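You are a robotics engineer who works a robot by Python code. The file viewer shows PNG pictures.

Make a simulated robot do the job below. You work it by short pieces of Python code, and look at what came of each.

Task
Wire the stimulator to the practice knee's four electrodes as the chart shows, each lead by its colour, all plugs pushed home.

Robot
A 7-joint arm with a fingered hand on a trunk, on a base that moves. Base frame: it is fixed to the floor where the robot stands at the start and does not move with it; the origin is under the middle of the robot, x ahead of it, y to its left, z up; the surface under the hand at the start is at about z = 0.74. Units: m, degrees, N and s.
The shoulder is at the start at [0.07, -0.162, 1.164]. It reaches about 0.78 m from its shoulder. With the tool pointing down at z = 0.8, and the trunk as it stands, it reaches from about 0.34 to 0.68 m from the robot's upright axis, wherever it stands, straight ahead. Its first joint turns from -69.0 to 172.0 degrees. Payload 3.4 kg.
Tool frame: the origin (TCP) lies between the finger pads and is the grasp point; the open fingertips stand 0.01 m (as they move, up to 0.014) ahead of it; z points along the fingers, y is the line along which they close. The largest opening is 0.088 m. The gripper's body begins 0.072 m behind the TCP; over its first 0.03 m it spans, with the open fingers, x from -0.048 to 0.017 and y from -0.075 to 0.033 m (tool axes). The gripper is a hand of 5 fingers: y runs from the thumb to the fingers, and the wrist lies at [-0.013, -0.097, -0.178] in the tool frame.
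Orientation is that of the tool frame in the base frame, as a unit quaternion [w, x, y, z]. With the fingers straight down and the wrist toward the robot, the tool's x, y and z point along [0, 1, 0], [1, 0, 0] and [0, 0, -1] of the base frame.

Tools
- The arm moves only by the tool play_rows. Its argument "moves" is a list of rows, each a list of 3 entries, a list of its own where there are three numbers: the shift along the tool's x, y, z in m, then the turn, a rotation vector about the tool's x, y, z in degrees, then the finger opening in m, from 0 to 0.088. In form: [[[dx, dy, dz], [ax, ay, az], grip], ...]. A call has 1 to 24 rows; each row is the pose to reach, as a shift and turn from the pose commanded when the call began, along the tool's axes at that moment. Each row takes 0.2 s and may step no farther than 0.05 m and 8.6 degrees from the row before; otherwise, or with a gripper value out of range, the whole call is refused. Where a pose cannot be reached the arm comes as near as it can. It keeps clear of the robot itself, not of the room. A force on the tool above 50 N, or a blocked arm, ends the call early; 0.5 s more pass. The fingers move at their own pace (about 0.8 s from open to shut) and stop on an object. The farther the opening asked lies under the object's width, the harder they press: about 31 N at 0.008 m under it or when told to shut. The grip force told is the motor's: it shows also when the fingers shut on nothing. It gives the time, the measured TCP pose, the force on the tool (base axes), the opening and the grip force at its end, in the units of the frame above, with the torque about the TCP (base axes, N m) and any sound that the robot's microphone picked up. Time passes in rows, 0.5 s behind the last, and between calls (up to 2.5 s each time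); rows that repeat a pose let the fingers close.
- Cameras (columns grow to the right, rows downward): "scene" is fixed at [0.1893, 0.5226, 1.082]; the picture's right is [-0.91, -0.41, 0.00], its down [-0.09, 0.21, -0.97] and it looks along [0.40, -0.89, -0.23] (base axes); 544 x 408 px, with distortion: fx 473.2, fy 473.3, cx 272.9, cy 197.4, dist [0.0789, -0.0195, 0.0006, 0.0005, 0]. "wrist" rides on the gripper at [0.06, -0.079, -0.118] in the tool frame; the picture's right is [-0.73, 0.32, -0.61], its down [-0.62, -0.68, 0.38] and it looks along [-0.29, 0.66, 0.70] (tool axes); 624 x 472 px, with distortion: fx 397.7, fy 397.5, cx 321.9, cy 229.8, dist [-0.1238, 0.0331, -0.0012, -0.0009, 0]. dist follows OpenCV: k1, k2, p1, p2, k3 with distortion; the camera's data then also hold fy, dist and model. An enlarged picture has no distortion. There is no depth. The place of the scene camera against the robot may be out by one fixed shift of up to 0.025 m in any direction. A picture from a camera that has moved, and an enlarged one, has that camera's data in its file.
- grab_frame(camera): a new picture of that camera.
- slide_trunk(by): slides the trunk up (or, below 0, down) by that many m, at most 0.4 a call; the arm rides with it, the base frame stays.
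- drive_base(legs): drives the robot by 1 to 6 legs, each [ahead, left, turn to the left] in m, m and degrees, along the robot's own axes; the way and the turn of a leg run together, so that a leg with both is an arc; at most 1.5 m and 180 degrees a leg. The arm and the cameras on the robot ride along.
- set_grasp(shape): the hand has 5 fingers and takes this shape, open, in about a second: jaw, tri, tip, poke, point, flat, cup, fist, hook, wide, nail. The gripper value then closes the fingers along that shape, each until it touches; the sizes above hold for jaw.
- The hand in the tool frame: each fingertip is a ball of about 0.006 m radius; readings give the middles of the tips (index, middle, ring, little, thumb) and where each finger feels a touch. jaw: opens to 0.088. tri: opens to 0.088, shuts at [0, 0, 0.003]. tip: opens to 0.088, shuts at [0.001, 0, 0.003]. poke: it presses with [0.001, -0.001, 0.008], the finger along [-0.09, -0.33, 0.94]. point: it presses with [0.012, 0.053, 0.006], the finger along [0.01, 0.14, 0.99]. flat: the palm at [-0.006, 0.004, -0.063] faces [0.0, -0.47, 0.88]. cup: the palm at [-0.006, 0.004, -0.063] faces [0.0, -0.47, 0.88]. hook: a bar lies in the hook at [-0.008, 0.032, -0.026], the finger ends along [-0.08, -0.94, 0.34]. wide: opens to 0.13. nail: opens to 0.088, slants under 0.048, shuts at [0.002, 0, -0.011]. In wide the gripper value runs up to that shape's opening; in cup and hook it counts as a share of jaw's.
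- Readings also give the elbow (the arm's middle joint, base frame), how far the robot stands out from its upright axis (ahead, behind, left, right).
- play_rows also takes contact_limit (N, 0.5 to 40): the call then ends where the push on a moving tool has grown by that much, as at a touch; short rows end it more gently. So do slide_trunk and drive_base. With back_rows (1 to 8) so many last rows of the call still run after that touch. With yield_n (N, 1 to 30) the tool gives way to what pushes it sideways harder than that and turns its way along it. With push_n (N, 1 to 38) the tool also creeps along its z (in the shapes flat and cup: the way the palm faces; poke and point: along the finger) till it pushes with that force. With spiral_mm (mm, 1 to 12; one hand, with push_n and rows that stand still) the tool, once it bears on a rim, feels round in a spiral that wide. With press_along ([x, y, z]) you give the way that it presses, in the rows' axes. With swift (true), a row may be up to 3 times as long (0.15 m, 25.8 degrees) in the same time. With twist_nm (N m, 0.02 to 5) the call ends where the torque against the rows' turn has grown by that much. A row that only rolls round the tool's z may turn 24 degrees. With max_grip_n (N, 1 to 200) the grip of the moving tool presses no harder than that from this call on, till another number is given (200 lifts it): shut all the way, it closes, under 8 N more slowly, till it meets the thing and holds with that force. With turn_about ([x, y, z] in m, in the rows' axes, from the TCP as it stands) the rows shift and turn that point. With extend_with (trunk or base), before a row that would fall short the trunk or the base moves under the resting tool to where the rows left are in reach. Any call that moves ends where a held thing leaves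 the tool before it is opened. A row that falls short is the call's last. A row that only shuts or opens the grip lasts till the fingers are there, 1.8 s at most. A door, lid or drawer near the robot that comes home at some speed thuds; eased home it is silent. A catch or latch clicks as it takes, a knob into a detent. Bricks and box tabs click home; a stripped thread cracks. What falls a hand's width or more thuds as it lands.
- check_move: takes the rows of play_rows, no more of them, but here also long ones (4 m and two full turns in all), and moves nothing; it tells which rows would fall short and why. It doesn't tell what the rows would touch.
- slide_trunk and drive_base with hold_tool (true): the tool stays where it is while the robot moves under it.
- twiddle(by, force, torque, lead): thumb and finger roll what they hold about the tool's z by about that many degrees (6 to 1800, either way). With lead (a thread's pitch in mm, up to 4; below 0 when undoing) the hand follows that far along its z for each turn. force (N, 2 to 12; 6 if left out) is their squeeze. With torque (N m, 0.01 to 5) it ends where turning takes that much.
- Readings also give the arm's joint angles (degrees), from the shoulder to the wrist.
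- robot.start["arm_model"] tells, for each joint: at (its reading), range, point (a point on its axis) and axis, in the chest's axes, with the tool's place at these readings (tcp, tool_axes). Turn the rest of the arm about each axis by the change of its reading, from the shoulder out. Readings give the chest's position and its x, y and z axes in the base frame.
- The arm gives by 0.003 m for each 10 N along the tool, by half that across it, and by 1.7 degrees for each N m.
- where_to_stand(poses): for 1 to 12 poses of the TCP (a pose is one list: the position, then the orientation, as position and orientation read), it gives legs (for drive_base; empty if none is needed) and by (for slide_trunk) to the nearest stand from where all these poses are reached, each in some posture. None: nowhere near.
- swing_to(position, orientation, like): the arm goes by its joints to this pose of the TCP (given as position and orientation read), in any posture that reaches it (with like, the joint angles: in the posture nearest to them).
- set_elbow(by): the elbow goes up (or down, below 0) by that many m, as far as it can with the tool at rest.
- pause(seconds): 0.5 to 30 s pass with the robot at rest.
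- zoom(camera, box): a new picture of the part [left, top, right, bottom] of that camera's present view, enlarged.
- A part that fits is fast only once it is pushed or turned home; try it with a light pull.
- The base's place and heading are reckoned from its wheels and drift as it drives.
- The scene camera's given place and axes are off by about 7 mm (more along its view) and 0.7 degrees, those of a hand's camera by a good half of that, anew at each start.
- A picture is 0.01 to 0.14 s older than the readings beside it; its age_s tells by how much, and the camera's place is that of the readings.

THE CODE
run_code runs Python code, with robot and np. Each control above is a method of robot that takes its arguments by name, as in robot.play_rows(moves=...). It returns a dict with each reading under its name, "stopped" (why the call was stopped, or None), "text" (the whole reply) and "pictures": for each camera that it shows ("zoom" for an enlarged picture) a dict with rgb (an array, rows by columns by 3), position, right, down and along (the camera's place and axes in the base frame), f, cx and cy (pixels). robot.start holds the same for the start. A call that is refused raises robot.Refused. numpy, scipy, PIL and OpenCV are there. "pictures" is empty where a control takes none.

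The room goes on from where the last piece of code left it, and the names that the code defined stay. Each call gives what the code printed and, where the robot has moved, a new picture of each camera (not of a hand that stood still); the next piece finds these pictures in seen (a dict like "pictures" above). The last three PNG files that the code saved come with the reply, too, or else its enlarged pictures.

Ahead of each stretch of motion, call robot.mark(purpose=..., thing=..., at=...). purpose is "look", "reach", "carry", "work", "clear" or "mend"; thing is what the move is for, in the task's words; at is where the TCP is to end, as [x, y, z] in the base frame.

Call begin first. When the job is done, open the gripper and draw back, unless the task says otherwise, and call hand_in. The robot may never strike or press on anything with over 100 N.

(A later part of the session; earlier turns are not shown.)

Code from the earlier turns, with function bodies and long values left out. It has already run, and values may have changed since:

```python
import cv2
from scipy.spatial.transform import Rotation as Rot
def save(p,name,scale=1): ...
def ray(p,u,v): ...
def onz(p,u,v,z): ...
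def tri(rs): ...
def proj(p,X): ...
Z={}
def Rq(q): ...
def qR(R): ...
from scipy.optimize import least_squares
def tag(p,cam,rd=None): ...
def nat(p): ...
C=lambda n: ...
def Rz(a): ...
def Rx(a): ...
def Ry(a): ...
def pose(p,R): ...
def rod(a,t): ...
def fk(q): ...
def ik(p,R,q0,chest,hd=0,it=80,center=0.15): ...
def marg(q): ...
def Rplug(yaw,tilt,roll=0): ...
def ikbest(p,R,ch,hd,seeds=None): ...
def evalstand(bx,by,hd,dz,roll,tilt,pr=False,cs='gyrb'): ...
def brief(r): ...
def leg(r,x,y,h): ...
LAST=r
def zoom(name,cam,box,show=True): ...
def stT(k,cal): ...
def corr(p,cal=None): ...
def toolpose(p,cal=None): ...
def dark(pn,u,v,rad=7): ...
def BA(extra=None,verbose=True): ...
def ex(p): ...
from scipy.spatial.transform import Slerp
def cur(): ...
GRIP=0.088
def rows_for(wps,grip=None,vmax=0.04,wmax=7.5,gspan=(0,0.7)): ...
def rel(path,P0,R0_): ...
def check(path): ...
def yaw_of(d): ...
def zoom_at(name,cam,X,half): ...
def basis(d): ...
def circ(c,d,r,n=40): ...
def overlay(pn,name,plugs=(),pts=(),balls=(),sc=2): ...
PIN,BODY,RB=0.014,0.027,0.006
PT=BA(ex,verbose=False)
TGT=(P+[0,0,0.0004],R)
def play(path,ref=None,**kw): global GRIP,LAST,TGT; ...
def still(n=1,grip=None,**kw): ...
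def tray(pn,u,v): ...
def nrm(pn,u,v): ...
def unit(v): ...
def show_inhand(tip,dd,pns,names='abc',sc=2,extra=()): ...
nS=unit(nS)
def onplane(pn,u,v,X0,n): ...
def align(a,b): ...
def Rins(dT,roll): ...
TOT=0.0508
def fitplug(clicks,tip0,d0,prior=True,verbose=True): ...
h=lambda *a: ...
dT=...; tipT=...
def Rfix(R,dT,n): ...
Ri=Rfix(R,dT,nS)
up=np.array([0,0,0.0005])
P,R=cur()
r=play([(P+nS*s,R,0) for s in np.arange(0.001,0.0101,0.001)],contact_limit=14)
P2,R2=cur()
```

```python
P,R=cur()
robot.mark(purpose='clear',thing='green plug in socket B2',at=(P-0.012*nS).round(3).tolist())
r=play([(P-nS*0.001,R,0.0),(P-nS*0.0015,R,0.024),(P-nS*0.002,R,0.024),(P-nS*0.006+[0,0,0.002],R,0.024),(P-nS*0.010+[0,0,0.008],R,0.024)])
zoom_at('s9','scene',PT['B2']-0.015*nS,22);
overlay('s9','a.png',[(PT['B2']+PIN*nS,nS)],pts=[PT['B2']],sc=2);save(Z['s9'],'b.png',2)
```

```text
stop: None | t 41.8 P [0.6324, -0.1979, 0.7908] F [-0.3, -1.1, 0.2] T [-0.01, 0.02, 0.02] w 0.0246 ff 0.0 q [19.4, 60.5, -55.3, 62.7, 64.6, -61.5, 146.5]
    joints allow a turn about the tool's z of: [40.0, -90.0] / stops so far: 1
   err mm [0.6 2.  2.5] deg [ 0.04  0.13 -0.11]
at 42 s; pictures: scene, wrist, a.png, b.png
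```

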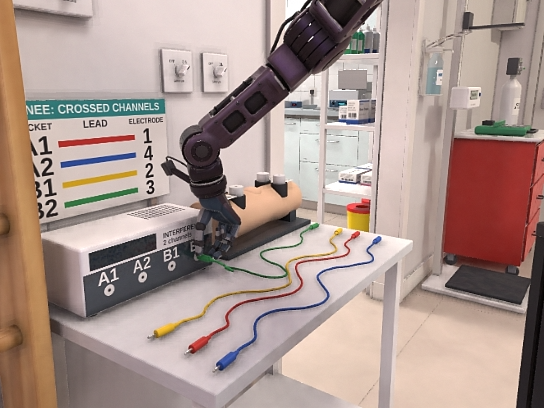

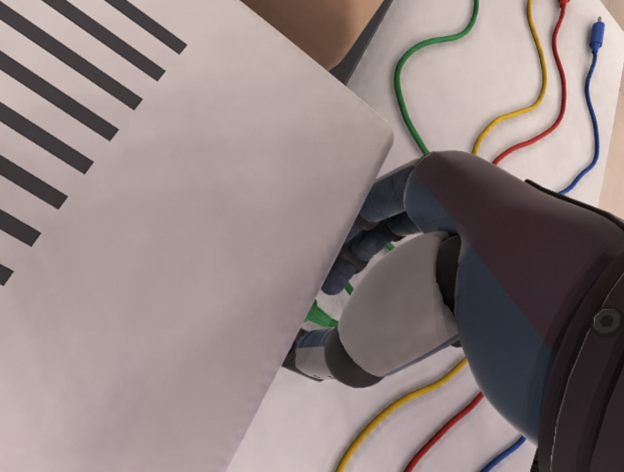

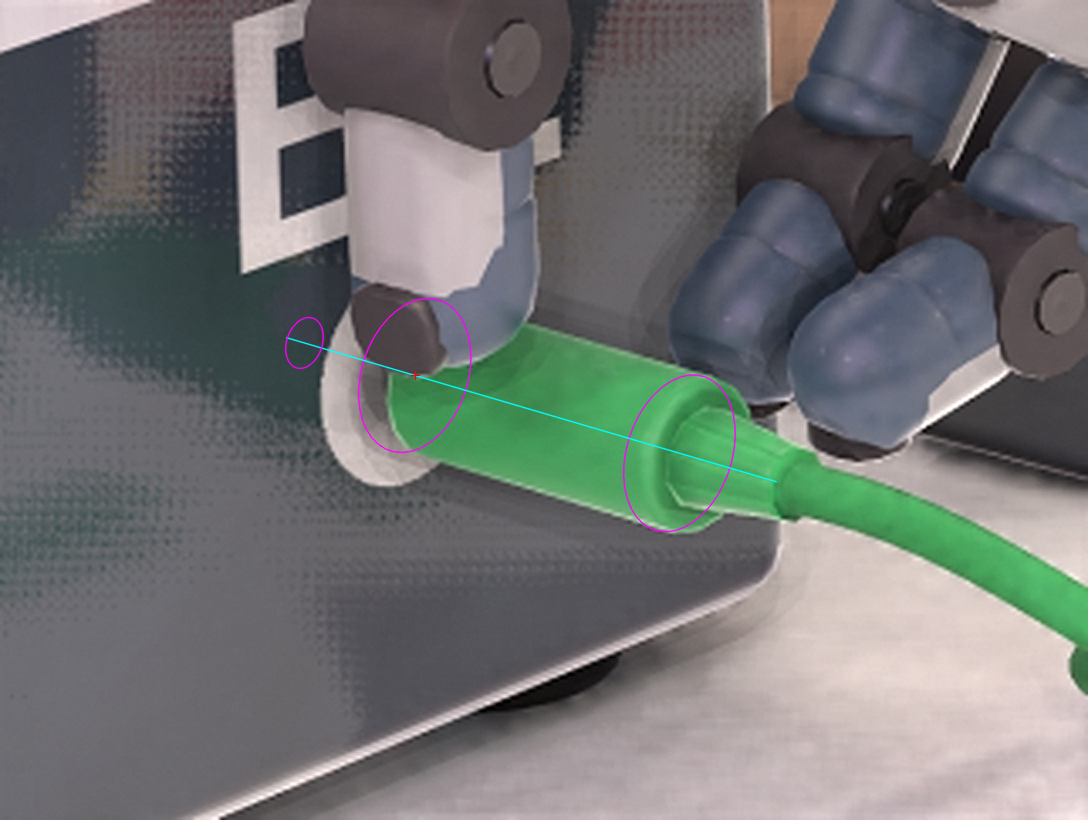

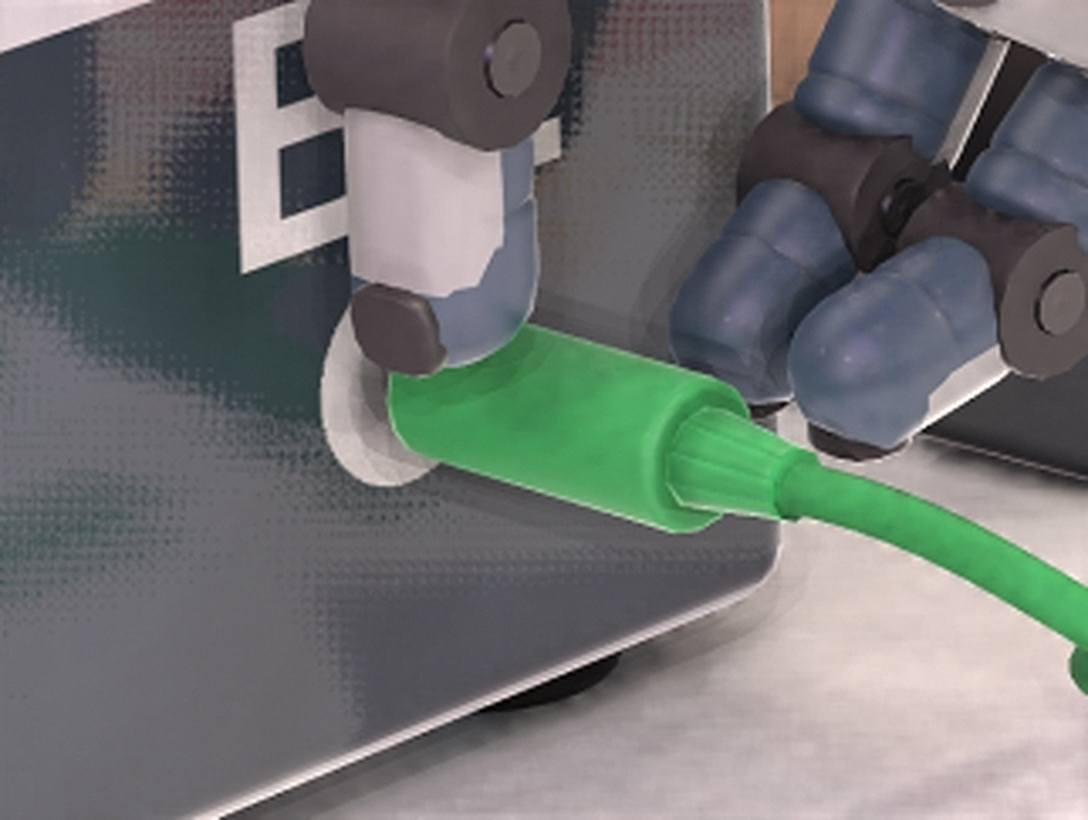

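```python
EST=[cur()[0],cur()[1],0.8]   # best guess of the commanded pose, and its variance (mm^2)
def meas(): return np.array(LAST['position']),Rq(LAST['orientation'])
def cur(): return EST[0].copy(),EST[1].copy()
def play(path,loaded=False,**kw):
    global LAST,GRIP
    P0,R0_=cur()
    for i in range(0,len(path),24):
        ch=path[i:i+24]
        r=robot.play_rows(moves=rel(ch,P0,R0_),**kw);LAST=r;GRIP=ch[-1][2];brief(r)
        if r['stopped']: break
        P0,R0_=ch[-1][0],ch[-1][1]
    Pm,Rm=meas()
    print('   err mm',((Pm-path[-1][0])*1000).round(1),'deg',np.degrees(Rot.from_matrix(Rm@path[-1][1].T).as_rotvec()).round(2))
    if r['stopped'] or 'push_n' in kw or 'yield_n' in kw:
        EST[:]=[Pm,Rm,0.9]
    elif loaded or np.linalg.norm(r['wrist_force'])>3:
        EST[:]=[P0,R0_,EST[2]+0.1]
    else:
        v=EST[2]+0.1;k=v/(v+0.8)
        EST[:]=[P0+k*(Pm-P0),Rot.from_rotvec(k*Rot.from_matrix(Rm@R0_.T).as_rotvec()).as_matrix()@R0_,v*(1-k)]
    return r
def hold(n=1,grip=None,**kw):
    P,R=cur();return play([(P,R,GRIP if grip is None else grip)]*n,**kw)
Rr=Rplug(yaw_of(nS),8,22);ax=np.array([0,-0.0005,0.002])
Pr=PT['B2']+nS*(0.0015-0.0025-0.025)-Rr@ax
print(Pr-cur()[0])
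robot.mark(purpose='work',thing='press green plug home in B2',at=(Pr+0.003*nS).round(3).tolist())
r=play(rows_for([(Pr,Rr)],vmax=0.006,wmax=3))
zoom_at('s9','scene',PT['B2']-0.015*nS,22);zoom_at('w9','wrist',Pr,80);
```

```text
[-0.0028  0.0007 -0.0118]
stop: None | t 43.0 P [0.6304, -0.1978, 0.777] F [-0.4, 0.8, 0.4] T [0.0, -0.01, 0.01] w 0.0246 ff 0.1 q [16.0, 60.9, -56.8, 67.7, 54.2, -55.8, 156.3]
    joints allow a turn about the tool's z of: [50.0, -90.0] / stops so far: 1
   err mm [ 0.8 -0.6 -2. ] deg [ 0.11 -0.1  -0.07]
at 43 s; pictures: scene, wrist, 116_zoom.png, 118_zoom.png
```

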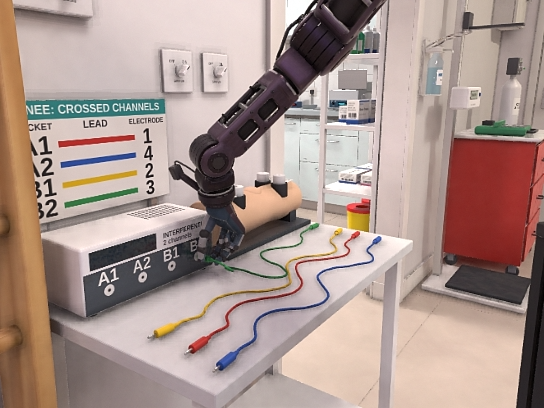

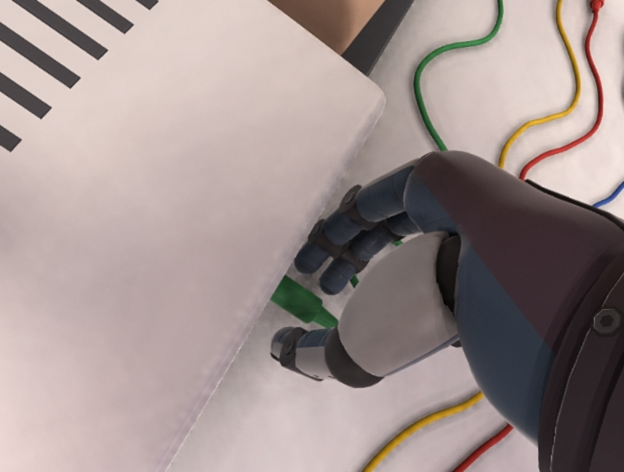

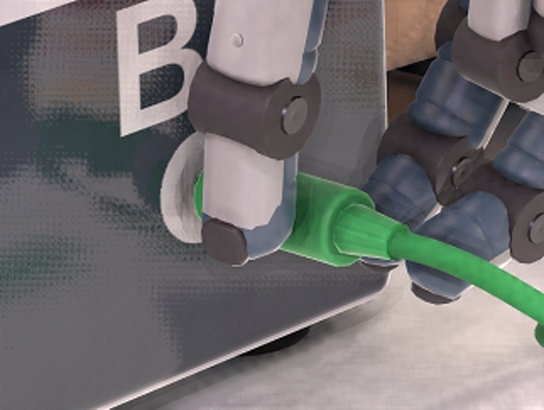

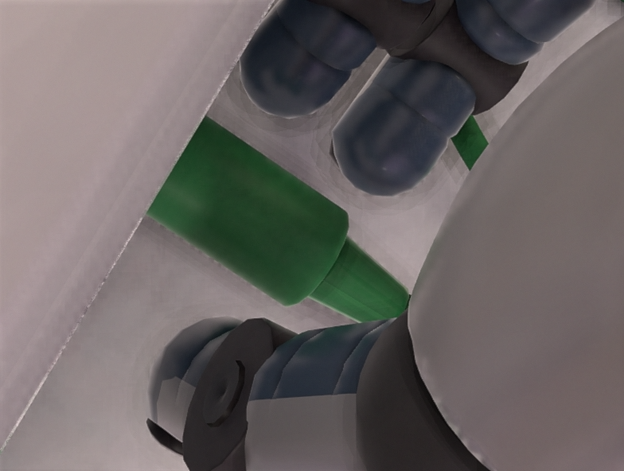

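```python
P,R=cur();P=P-0.003*nS
r=play([(P,R,0.02),(P,R,0.0),(P,R,0.0)],max_grip_n=16,loaded=True);print(r['fingertips'])
zoom_at('s9a','scene',PT['B2']-0.015*nS,22);
r=play([(P+nS*s,R,0) for s in np.arange(0.001,0.0141,0.001)],contact_limit=18)
P2,R2=meas();print('depth',(P2-P)@nS,r['fingertips'])
zoom_at('s9','scene',PT['B2']-0.015*nS,22);zoom_at('w9','wrist',Pr,80);
```

```text
stop: None | t 44.7 P [0.6271, -0.1983, 0.7776] F [-1.0, -0.3, 0.6] T [0.0, 0.02, -0.05] w 0.0057 ff 12.0 q [15.7, 61.2, -56.8, 68.4, 54.0, -55.9, 157.0]
    mean force: [-0.39, -0.95, 0.02] / touch: [[0.0081, 0.0048, 0.0043], [-0.0067, 0.0017, 0.0008], -, -, [0.0007, -0.0073, 0.0026]] / joints allow a turn about the tool's z of: [50.0, -90.0] / stops so far: 1
   err mm [-0.  -1.4 -0.3] deg [ 0.06 -0.03 -0.15]
[[0.0081, 0.0075, 0.0038], [-0.0069, 0.0057, 0.0043], [-0.02, -0.0069, -0.0491], [-0.0296, -0.008, -0.0541], [0.0007, -0.0105, 0.001]]
stop: None | t 47.8 P [0.6336, -0.2006, 0.777] F [-16.1, 2.0, -0.1] T [0.0, 0.03, -0.09] w 0.0024 ff 16.1 q [17.1, 59.6, -56.4, 64.2, 55.8, -55.9, 152.9]
    touch: [[0.0079, 0.0036, 0.0026], [-0.0062, 0.0032, 0.002], -, -, [-0.002, -0.0072, 0.0022]] / joints allow a turn about the tool's z of: [40.0, -90.0] / heard: snap / stops so far: 1
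   err mm [-7.2 -0.8 -0.9] deg [ 0.01  0.67 -0.02]
depth 0.00713465921048719 [[0.0081, 0.0075, 0.0038], [-0.0076, 0.0044, 0.0029], [-0.0207, -0.0044, -0.0551], [-0.031, -0.0048, -0.0591], [-0.0023, -0.0118, 0.0022]]
at 48 s; pictures: scene, wrist, 122_zoom.png, 125_zoom.png, 127_zoom.png
```

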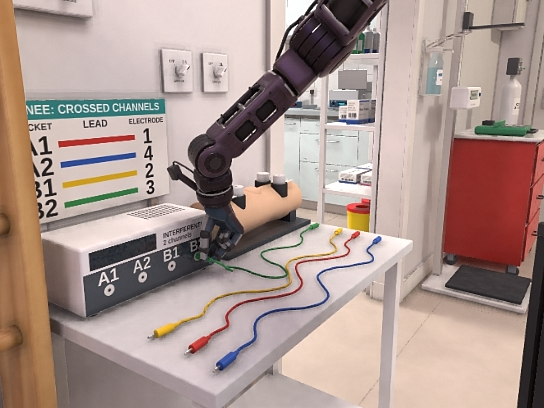

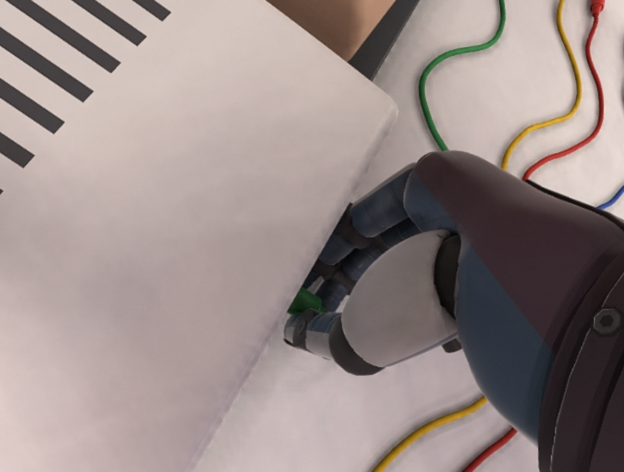

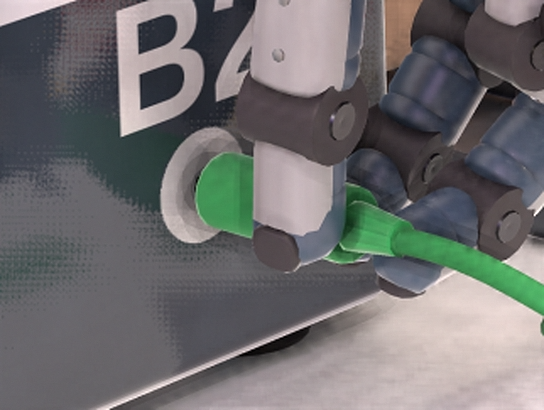

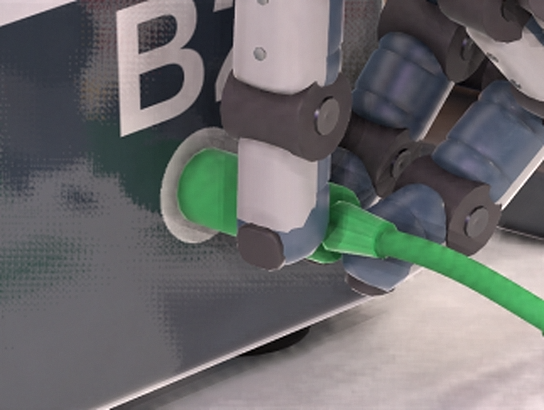

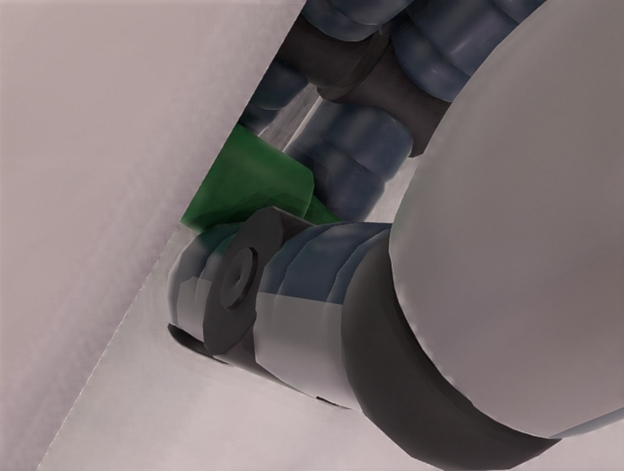

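```python
P,R=cur()
r=play([(P-nS*s,R,0) for s in (0.004,0.008,0.011,0.011,0.011)],loaded=True)
zoom_at('s9','scene',PT['B2']-0.015*nS,22);
```

```text
stop: None | t 48.8 P [0.6309, -0.1998, 0.7781] F [2.2, -3.8, 0.0] T [0.0, 0.0, -0.06] w 0.0024 ff 15.9 q [16.0, 60.8, -56.4, 67.5, 54.2, -56.1, 155.8]
    mean force: [0.65, -3.61, 0.0] / touch: [[0.0085, 0.0051, 0.0038], [-0.0059, 0.0029, 0.0025], -, -, [0.0, -0.0074, 0.0022]] / joints allow a turn about the tool's z of: [50.0, -90.0] / stops so far: 1
   err mm [ 0.9 -2.3  0.2] deg [-0.06  0.06  0.09]
at 49 s; pictures: scene, wrist, 131_zoom.png
```

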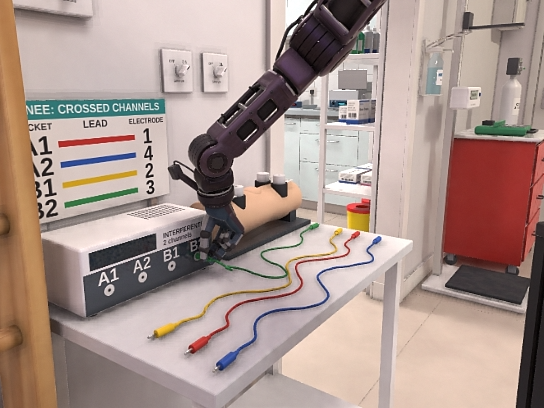

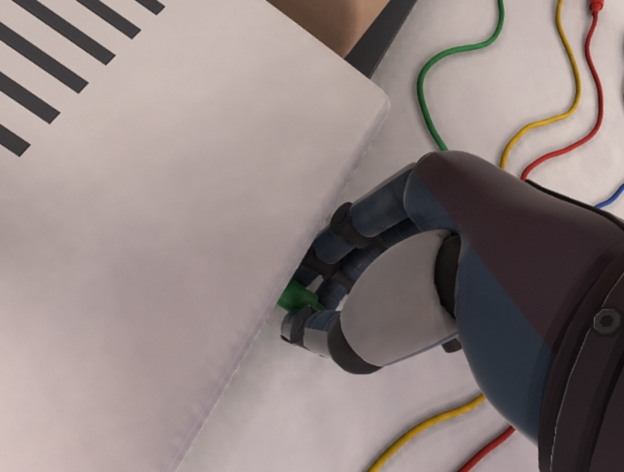

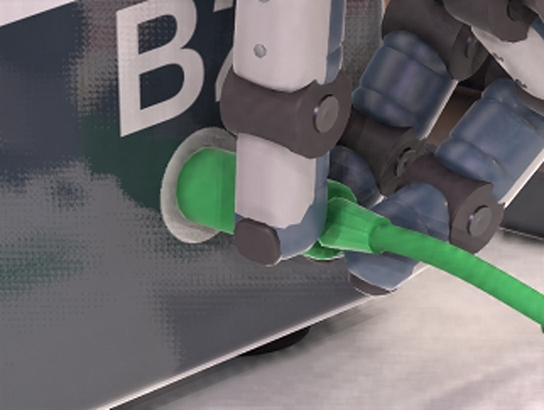

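```python
zoom('s_y','scene',[138,305,198,350]);zoom('s_rb2','scene',[175,320,255,380]);save(seen['scene'],'c.png',2)
```

```text
at 49 s; pictures: c.png
```

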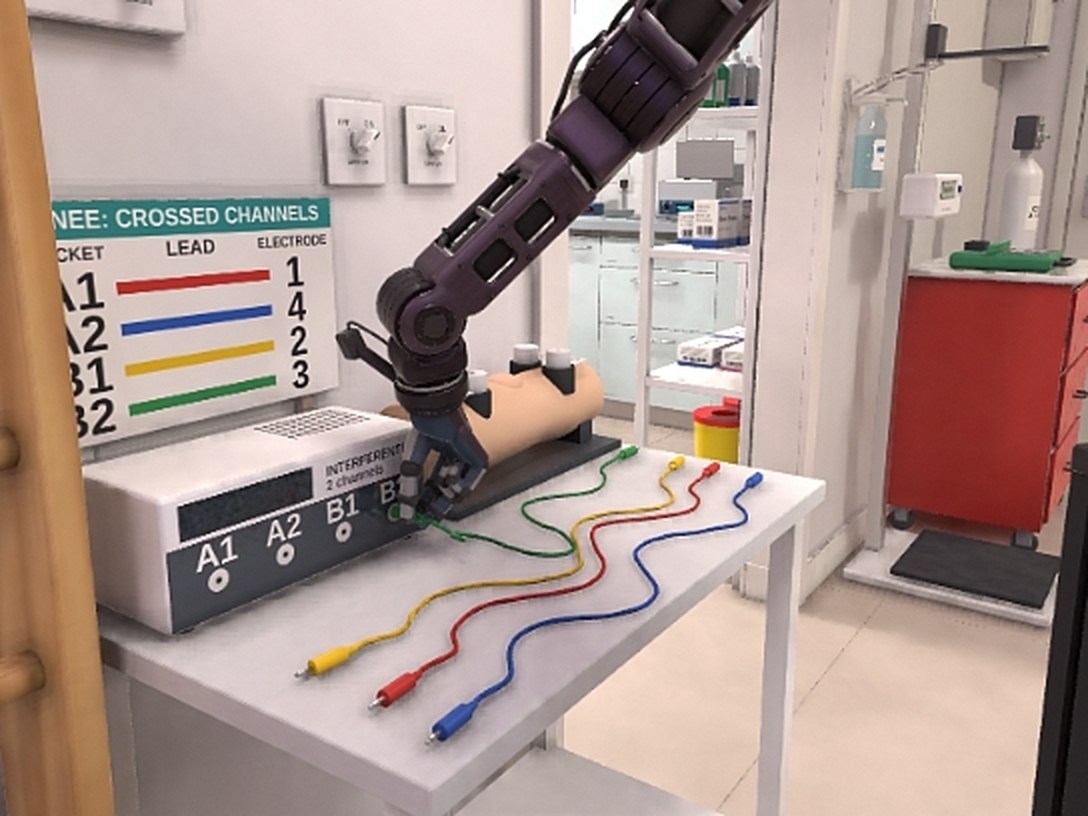

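```python
from scipy.optimize import minimize
BODY=0.0272
ZP=0.7475
HUE={'g':(65,20),'y':(22,9),'r':(178,9),'b':(112,14)}
def cmask(pn,c):
    hsv=cv2.cvtColor(cv2.GaussianBlur(Z[pn]['rgb'],(0,0),0.8),cv2.COLOR_RGB2HSV).astype(float);h0,w=HUE[c]
    dh=np.abs((hsv[...,0]-h0+90)%180-90)
    return (dh<w)*np.clip((hsv[...,1]-(70 if c in 'gb' else 100))/30,0,1)
def sil(p,tip,dd,shape,grow=0):
    m=np.zeros(shape,np.uint8)
    for (s0,r0),(s1,r1) in [((PIN,RB),(PIN+BODY,RB)),((PIN+BODY,0.004),(TOT,0.0028))]:
        X=np.r_[circ(tip-dd*(s0-grow),dd,r0+grow,16),circ(tip-dd*s1,dd,r1+grow,16)]
        cv2.fillConvexPoly(m,cv2.convexHull((proj(p,X)*16).astype(np.int32)),255,cv2.LINE_AA,4)
    return m/255.
def fit_table(pns,c,tip0,yaw0,z=None,show=True):
    ps=[corr(Z[n]) for n in pns];ms=[cmask(n,c) for n in pns];z=z or ZP
    def un(x): return np.array([x[0]/1000,x[1]/1000,z]),Rz(x[2])@np.array([0,1.,0])
    def f(x):
        t,dd=un(x);s=0
        for p,m in zip(ps,ms):
            a=sil(p,t,dd,m.shape);s-=(a*(2*m-0.8)).sum()/(p['f']/np.linalg.norm(t-p['position']))**2*1e4
        return s
    best=None
    for dy,dp in ((0,0),(-15,4),(15,-4)):
        x0=np.array([tip0[0]*1000,tip0[1]*1000+dp,yaw0+dy])
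        s=minimize(f,x0,method='Nelder-Mead',options=dict(initial_simplex=x0+np.r_[[np.zeros(3)],np.diag([4,5,10])],xatol=0.05,fatol=1e-3))
        if best is None or s.fun<best.fun: best=s
    t,dd=un(best.x);print(c,'tip',t,'yaw',round(best.x[2],1),'score',round(best.fun,2))
    if show:
        for n,nm in zip(pns,'abc'): overlay(n,nm+'.png',[(t,dd)],sc=1)
    return t,dd
ty,dy=fit_table(['s_y'],'y',PT['nyt'],-5)
tr,dr=fit_table(['s_rb2'],'r',[0.512,0.05],-6,show=False);tb,db=fit_table(['s_rb2'],'b',[0.457,0.068],-6,show=False)
overlay('s_rb2','b.png',[(tr,dr),(tb,db)],sc=1)
```

```text
y tip [0.5821 0.0368 0.7475] yaw -16.1 score -4.89
r tip [0.5119 0.05   0.7475] yaw -6.7 score -4.05
b tip [0.4578 0.068  0.7475] yaw -6.7 score -3.99
at 49 s; pictures: a.png, b.png
```

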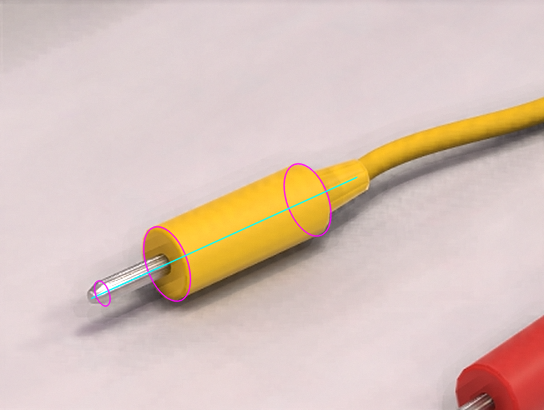

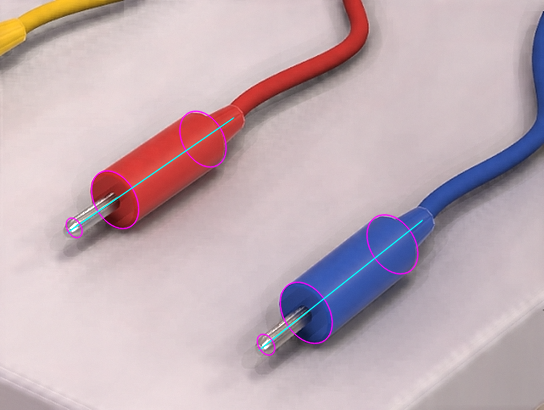

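```python
G=0.0205
def grasp_pose(t,dd,tilt=3,g=G,z=0.7512):
    R=Rplug(yaw_of(dd),tilt);P=t-dd*(PIN+g)+R[:,1]*0.0003;P[2]=z;return P,R
def slerp(Ra,Rb,s): return Slerp([0,1],Rot.from_matrix([Ra,Rb]))(s).as_matrix()
def release(n=None):
    P,R=cur();return play([(P,R,0.012),(P,R,0.024),(P,R,0.024)],loaded=True)
Pg,Rg=grasp_pose(ty,dy)
P,R=cur()
robot.mark(purpose='clear',thing='green plug in socket B2',at=(P-R[:,2]*0.03).round(3).tolist())
release()
robot.mark(purpose='reach',thing='yellow lead, stimulator-end plug',at=Pg.round(3).tolist())
Rm=slerp(R,Rg,[0.25,0.9])
r=play(rows_for([(P-R[:,2]*0.028-nS*0.005,R),(P-nS*0.03+[0,0.05,0.05],Rm[0]),(Pg+[0,-0.015,0.055],Rm[1]),(Pg+[0,0,0.018],Rg)],vmax=0.035,grip=0.024))
zoom_at('w_h','wrist',Pg+dy*0.01,70);zoom_at('s_h','scene',Pg+[0,0,0.008],35);
overlay('w_h','a.png',[(ty,dy)],sc=1);P,R=cur();overlay('s_h','b.png',[(ty,dy)],balls=P+np.array(r['fingertips'])@R.T,sc=1)
```

```text
stop: None | t 50.2 P [0.6297, -0.1975, 0.7785] F [0.6, -0.4, 0.3] T [0.02, 0.03, -0.01] w 0.0257 ff 0.0 q [16.1, 60.6, -56.4, 67.4, 54.2, -56.0, 155.6]
    mean force: [0.86, -1.1, -0.09] / joints allow a turn about the tool's z of: [50.0, -90.0] / stops so far: 1
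   err mm [-0.3  0.   0.6] deg [-0.08  0.16  0.23]
stop: None | t 53.7 P [0.5728, 0.0043, 0.7692] F [-0.9, -0.8, 0.1] T [0.01, 0.0, -0.02] w 0.0257 ff 0.1 q [26.2, 46.3, -78.9, 87.1, 3.2, -67.6, 124.5]
    joints allow a turn about the tool's z of: [80.0, -180.0] / stops so far: 1
   err mm [0.  0.7 0. ] deg [-0.15 -0.13  0.01]
at 54 s; pictures: scene, wrist, a.png, b.png
```

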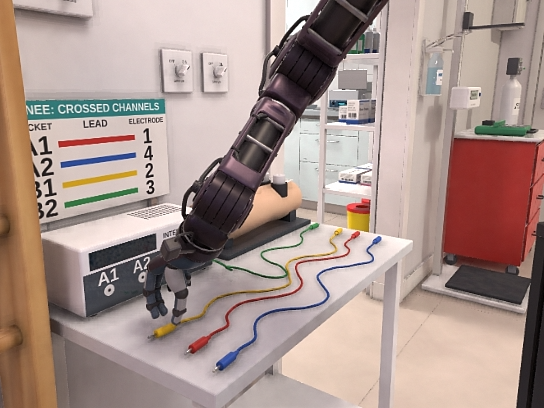

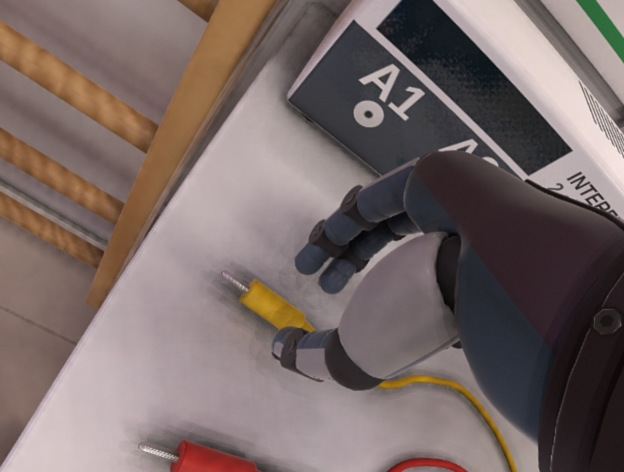

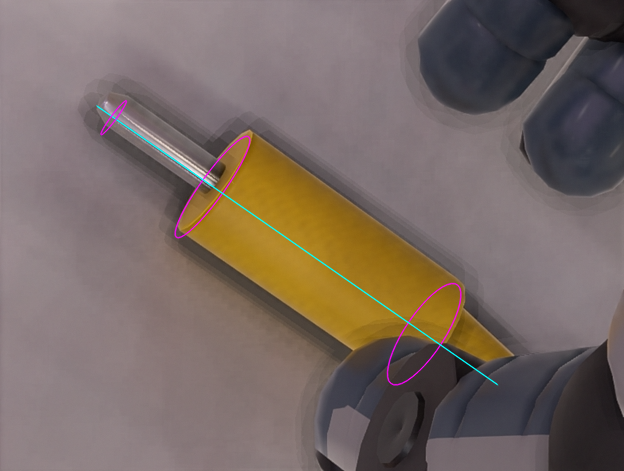

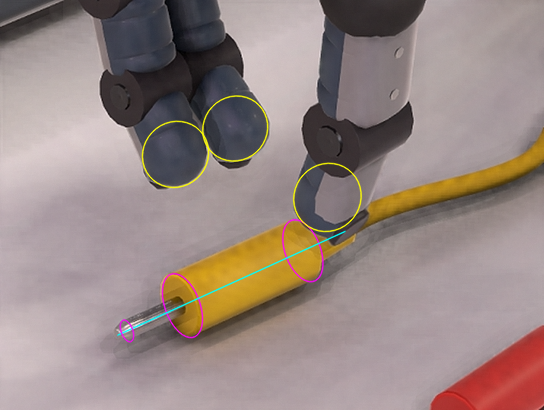

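```python
def pick(Pg,Rg):
    r=play(rows_for([(Pg+[0,0,0.0005],Rg)],vmax=0.008,grip=0.021,gspan=(0,0.5)))
    r=hold(4,push_n=3)
    r=hold(3,grip=0.0,push_n=3,max_grip_n=5);print(r['fingertips'])
    return r
r=pick(Pg,Rg)
zoom_at('w_h','wrist',Pg+dy*0.01,70);zoom_at('s_h','scene',Pg+[0,0,0.008],35);
```

```text
stop: None | t 55.1 P [0.5723, 0.0027, 0.7516] F [0.1, -0.1, -0.3] T [0.03, 0.0, -0.02] w 0.0209 ff 0.0 q [25.2, 44.0, -78.8, 82.0, 1.9, -64.5, 125.2]
    joints allow a turn about the tool's z of: [120.0, -150.0] / stops so far: 1
   err mm [-0.5 -0.9 -0.1] deg [-0.04  0.1   0.17]
stop: None | t 56.1 P [0.5719, 0.0028, 0.7505] F [-0.6, -0.4, 3.5] T [0.0, -0.04, 0.04] w 0.0218 ff 0.1 q [25.1, 43.7, -78.8, 81.6, 1.7, -64.4, 125.2]
    mean force: [0.38, -0.11, 1.21] / touch: [-, [-0.0105, 0.0142, 0.0091], -, -, [0.0032, -0.0201, 0.0096]] / joints allow a turn about the tool's z of: [110.0, -150.0] / stops so far: 1
   err mm [-0.7 -0.4 -1.2] deg [-0.46 -0.12 -0.06]
stop: None | t 57.2 P [0.5714, 0.0026, 0.7508] F [0.6, -0.2, 2.3] T [-0.02, -0.03, 0.02] w 0.0087 ff 4.9 q [25.0, 43.9, -78.8, 81.8, 1.7, -64.5, 125.2]
    mean force: [0.98, -0.21, 3.28] / touch: [[0.0065, 0.0048, 0.0049], [-0.009, 0.0067, 0.0065], -, -, [-0.0002, -0.0071, 0.0016]] / joints allow a turn about the tool's z of: [110.0, -150.0] / stops so far: 1
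   err mm [-0.5 -0.2  0.3] deg [0.09 0.07 0.  ]
[[0.0082, 0.0098, 0.0044], [-0.0078, 0.0109, 0.0032], [-0.021, -0.0053, -0.048], [-0.0298, -0.0075, -0.0527], [0.0001, -0.0106, 0.0019]]
at 57 s; pictures: scene, wrist, 146_zoom.png, 148_zoom.png
```

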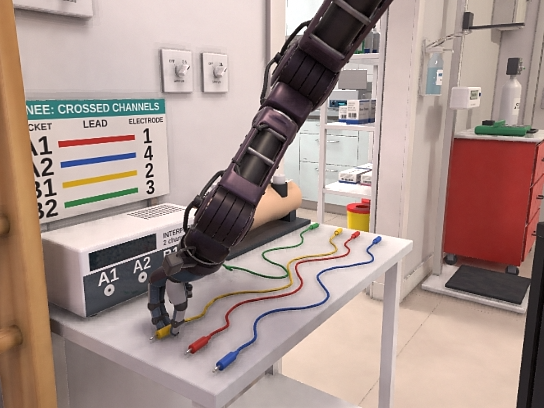

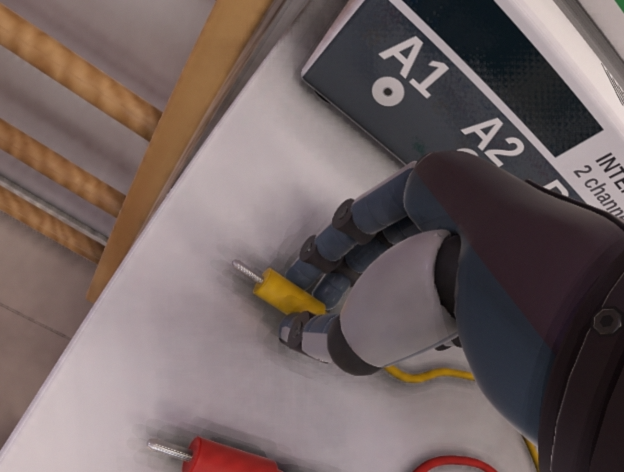

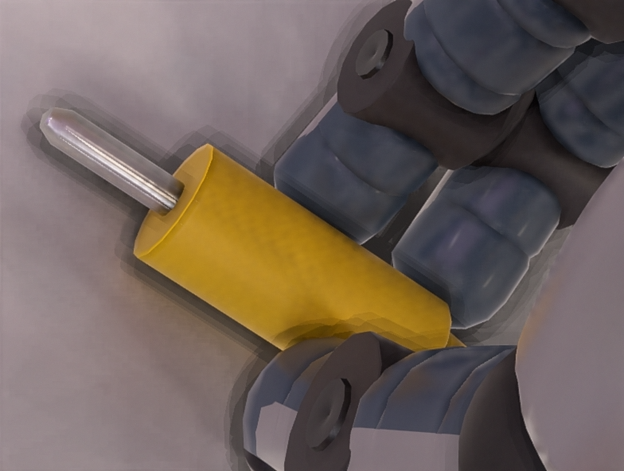

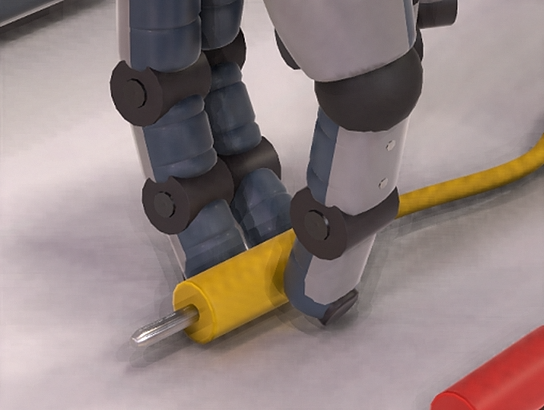

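```python
def carry_stim(sock,name,roll=18,stand=0.024):
    global tipT,dT
    tipT=np.array([0.035,-0.002,0.005]);dT=unit([1,-0.04,0.05])
    Ri=Rins(dT,roll);Pi=PT[sock]-stand*nS-Ri@tipT
    robot.mark(purpose='carry',thing=name,at=Pi.round(3).tolist())
    P,R=cur()
    r=play([(P+[0,0,0.004],R,0),(P+[0,0,0.011],R,0),(P+[0,-0.001,0.019],R,0)]);print(r['fingertips'])
    if r['stopped'] or r['grip_width']<0.004: return r
    P,R=cur();Rm=slerp(R,Ri,[0.2,0.85])
    v=Pi-P;v[2]=0
    r=play(rows_for([(P+0.15*v+[0,0,0.025],Rm[0]),(Pi-0.02*nS-0.1*v+[0,0,0.012],Rm[1]),(Pi,Ri)],vmax=0.03),max_grip_n=10)
    P,R=meas()
    zoom_at('w8','wrist',P+R@tipT*0.4,75);zoom_at('s8','scene',P+R@tipT*0.6,30);
    show_inhand(tipT,dT,['w8','s8'],extra=[PT[sock]])
    return r
r=carry_stim('B1','yellow lead to socket B1')
```

```text
stop: None | t 58.4 P [0.5721, 0.0008, 0.7687] F [-0.2, -0.3, -0.9] T [-0.04, -0.02, 0.02] w 0.0082 ff 5.3 q [25.3, 46.4, -78.0, 87.1, 2.8, -67.3, 124.2]
    touch: [[0.0073, 0.0046, 0.0035], [-0.0071, 0.0047, 0.0028], -, -, [0.0003, -0.0069, 0.0019]] / joints allow a turn about the tool's z of: [80.0, -180.0] / stops so far: 1
   err mm [ 0.7 -0.8 -1.1] deg [ 0.35  0.12 -0.09]
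[[0.0067, 0.0094, 0.0048], [-0.0083, 0.0088, 0.0024], [-0.0209, -0.005, -0.0535], [-0.0314, -0.0058, -0.0572], [0.0004, -0.0121, 0.0015]]
stop: None | t 61.6 P [0.6119, -0.1268, 0.7786] F [0.3, 0.7, -0.9] T [-0.03, -0.02, 0.02] w 0.0079 ff 9.7 q [18.4, 52.1, -49.5, 69.9, 49.0, -73.2, 156.7]
    touch: [[0.0082, 0.004, 0.0031], [-0.0056, 0.0046, 0.003], -, -, [0.0009, -0.0073, 0.003]] / joints allow a turn about the tool's z of: [60.0, -110.0] / stops so far: 1
   err mm [ 1.2  1.3 -1.6] deg [0.33 0.05 0.09]
at 62 s; pictures: scene, wrist, a.png, b.png
```

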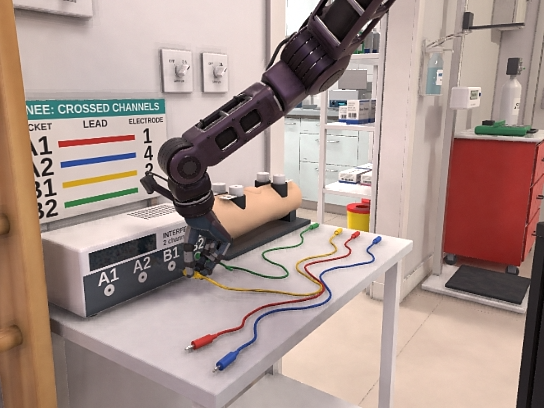

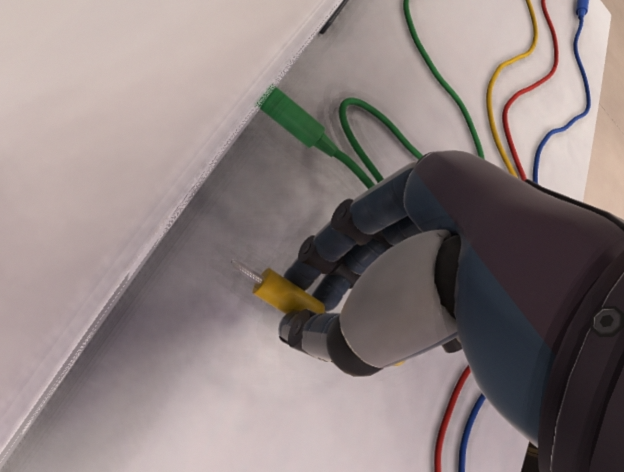

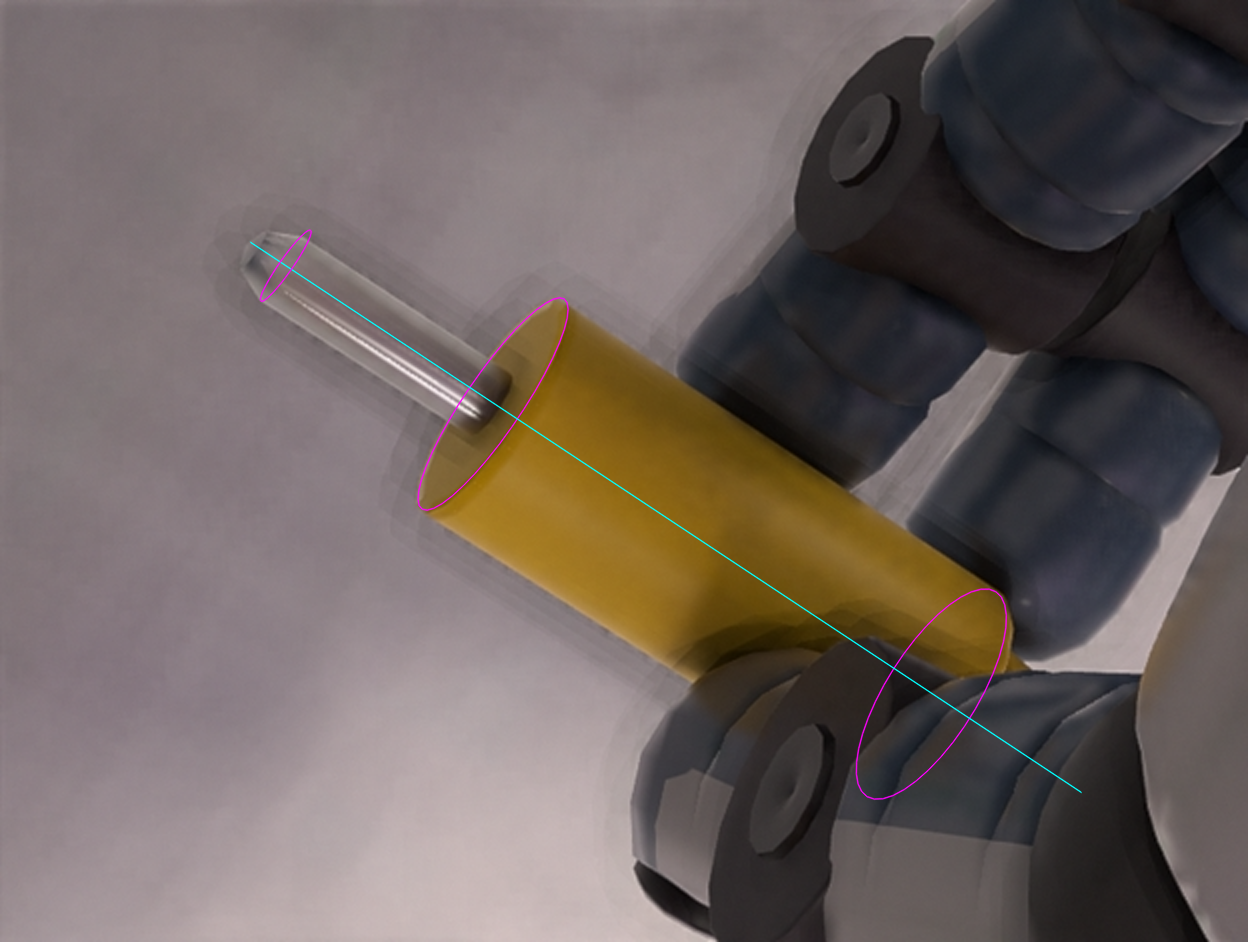

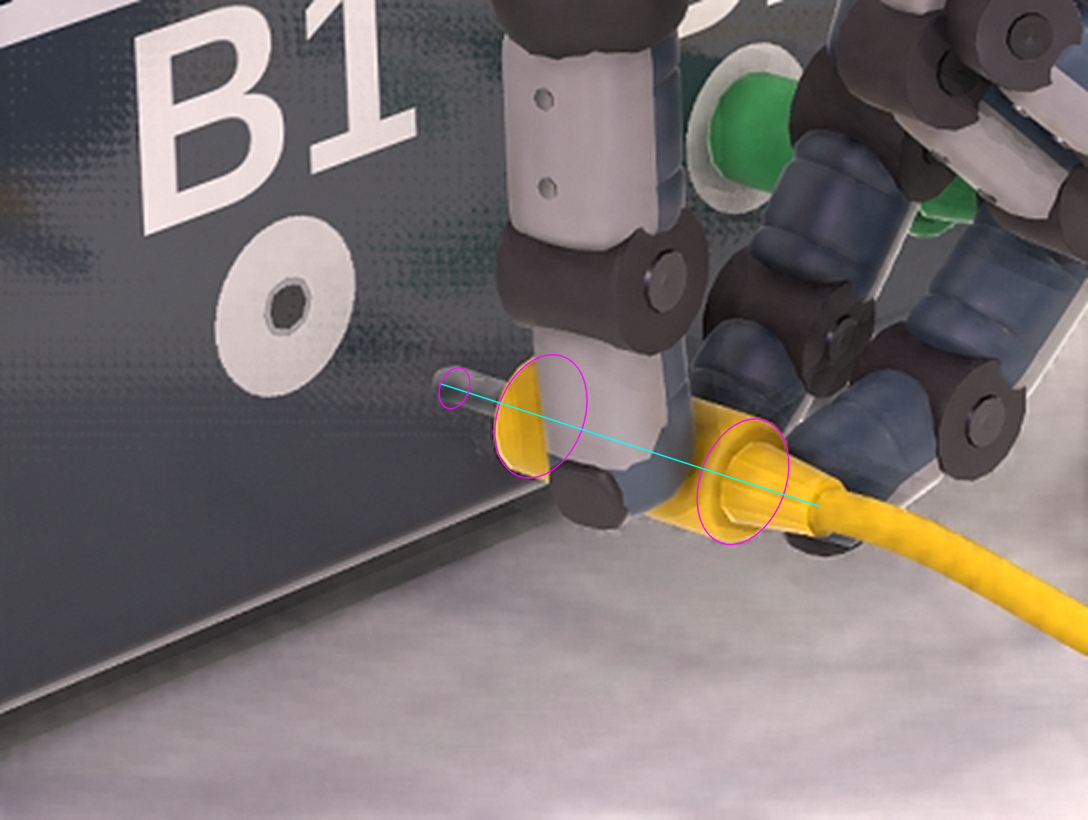

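```python
def retag(*pns):
    Pe,Re=cur()
    for pn in pns:
        p=Z[pn];D=Re@p['R'].T
        if p['cam']=='wrist':
            p['position']=Pe+D@(np.array(p['position'])-p['P'])
            for k in ('right','down','along'): p[k]=D@np.array(p[k])
        p['P'],p['R']=Pe,Re
zoom('w8g','wrist',[230,70,350,161])
retag('w8','s8','w8g')
tipT,dT=fitplug(h(('s8',0,434,379),('s8',TOT,826,509),('s8',PIN+BODY,743,480),('s8','e',700,401),('s8','e',660,518),('w8',0,249,245),('w8',PIN,489,402),('w8','e',600,323),('w8','e',900,528),('w8','e',450,526),('w8','e',690,679)),tipT,dT)
P,R=cur();print(P+R@tipT-PT['B1'],R@dT,EST[2])
overlay('w8g','a.png',[(PT['B2']+PIN*nS,nS)],sc=1)
print(dark('s8',144,153,12),proj(corr(Z['s8']),PT['B1']))
```

```text
tip [ 0.0351 -0.0021  0.0051] dir [ 0.998  -0.0578  0.0271] res [ 1.9  2.2  0.5  0.3  0.5  2.1 -1.2  0.6 -0.8 -0.5 -0.5 -0.1  1.1  0.6
 -0.1 -0.2  0.9  1.2  0.1  0.1] sd [0.2 0.3 0.4 0.5 0.8]
[-0.0228  0.0057 -0.0008] [ 0.9796 -0.1993  0.0264] 0.3239669421487603
(np.float64(143.49), np.float64(152.92)) [[144.0847 154.267 ]]
at 62 s; pictures: a.png
```

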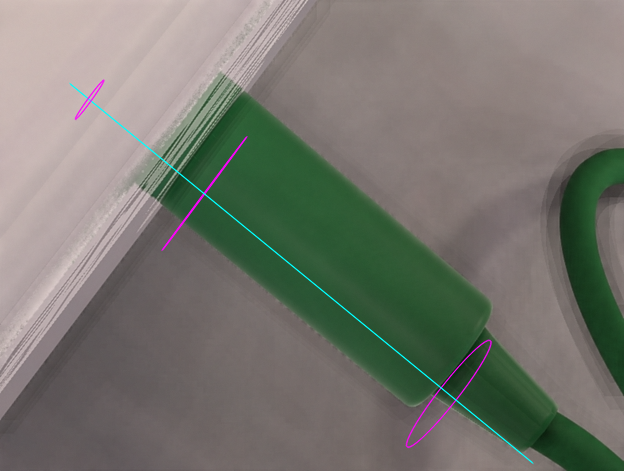

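```python
def fit2(clicks,world,tip0,d0,sig=0.0015,grip=(-0.001,0.003)):
    """world: (picture,u,v,X[,sigma]) wrist views of known room points. Gives tip, dir (tool) and the hand's offset in the room."""
    rs=[(tray(pn,u,v),k,Z[pn]['cam']) for pn,k,u,v in clicks];a,b=basis(d0);R=toolpose(Z[clicks[0][0]])[1]
    ws=[(ray(corr(Z[w[0]]),w[1],w[2]),w[3],w[4] if len(w)>4 else 0.0005) for w in world]
    def f(x):
        t=x[:3];dd=unit(d0+x[3]*a+x[4]*b);de=x[5:];r=[]
        for (o,e),k,cam in rs:
            s=0.0002 if cam=='wrist' else 0.0004
            if cam=='scene': o=o-R.T@de
            if k in('e','p'):
                n=unit(np.cross(e,dd));r.append((abs((t-o)@n)-(RB-0.0001 if k=='e' else 0.0019))/s)
            else:
                w=np.cross(t-dd*k-o,e);p,q=basis(e);r+=[w@p/s,w@q/s]
        for (o,e),X,s in ws:
            w=np.cross(X-o-de,e);p,q=basis(e);r+=[w@p/s,w@q/s]
        c=t-dd*(t[0]/dd[0]);r+=[(c[1]-grip[0])/0.001,(c[2]-grip[1])/0.001,x[3]/0.2,x[4]/0.2]+list(de/sig)
        return r
    s=least_squares(f,np.r_[tip0,0,0,0,0,0],x_scale=[.001]*3+[.03]*2+[.001]*3)
    t=s.x[:3];dd=unit(d0+s.x[3]*a+s.x[4]*b)
    print('tip',t,'dir',dd,'offset',s.x[5:],'res',np.round(s.fun,1),'sd',(np.sqrt(np.diag(np.linalg.inv(s.jac.T@s.jac)))*[1000,1000,1000,57,57,1000,1000,1000]).round(1))
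    return t,dd,s.x[5:]
for n,pn,u,v in [('B1','s8',143.5,152.9)]: print(onplane(pn,u,v,PT['B1'],nS)-PT['B1'])
SO={k:PT[k]+[0,0,0.0002] for k in('A1','A2','B1','B2')}
cl=h(('s8',0,434,379),('s8',TOT,826,509),('s8',PIN+BODY,743,480),('s8','e',700,401),('s8','e',660,518),('w8',0,249,245),('w8',PIN,489,402),('w8','e',600,323),('w8','e',900,528),('w8','e',450,526),('w8','e',690,679))
tipT,dT,DE=fit2(cl,[('w8g',452,356,SO['B2']-nS*BODY)],tipT,dT)
lat=np.cross([0,0,1],nS)
e=P+DE+R@tipT-SO['B1'];print(e@nS,e@lat,e[2],R@dT)
```

```text
[0.     0.0001 0.0003]
tip [ 0.0353 -0.0029  0.004 ] dir [ 0.9976 -0.0594  0.0356] offset [-0.001   0.0026 -0.0007] res [ 0.6  0.6 -0.1 -1.4 -0.4  0.8 -0.3 -0.6 -0.6 -0.1  0.5  0.2  0.5 -0.6
 -0.1  0.2  0.8 -0.1  0.2 -0.3  0.  -0.  -0.7  1.7 -0.4] sd [0.2 0.4 0.7 0.4 0.7 0.4 0.5 0.8]
-0.02493036701268895 0.003473782791825223 -0.0002814977617651149 [ 0.9806 -0.1952  0.0188]
at 62 s; pictures: none, as the robot has not moved
```

```python
DE=np.array([-0.001,0.0022,-0.0005])
def approach(X,n,gap,name='s9',half=22):
    P,R=cur();Ri=Rfix(R,dT,n);Pi=X-gap*n-Ri@tipT-DE
    r=play(rows_for([(Pi,Ri)],vmax=0.008,wmax=3))
    zoom_at(name,'scene',X-0.012*n,half);P,R=cur()
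    overlay(name,'a.png',[(P+DE+R@tipT,R@dT)],pts=[X],sc=2);save(Z[name],'b.png',2)
    return r
r=approach(SO['B1'],nS,0.003)
```

```text
stop: None | t 62.9 P [0.6326, -0.1336, 0.7807] F [0.2, 0.8, 0.1] T [0.0, 0.01, 0.02] w 0.0079 ff 10.2 q [21.6, 50.5, -48.6, 62.5, 51.0, -72.9, 150.8]
    touch: [[0.0077, 0.004, 0.0039], [-0.0057, 0.0046, 0.0025], -, -, [0.001, -0.0072, 0.002]] / joints allow a turn about the tool's z of: [40.0, -110.0] / stops so far: 1
   err mm [0.6 1.  0.3] deg [ 0.35 -0.13  0.12]
at 63 s; pictures: scene, wrist, a.png, b.png
```

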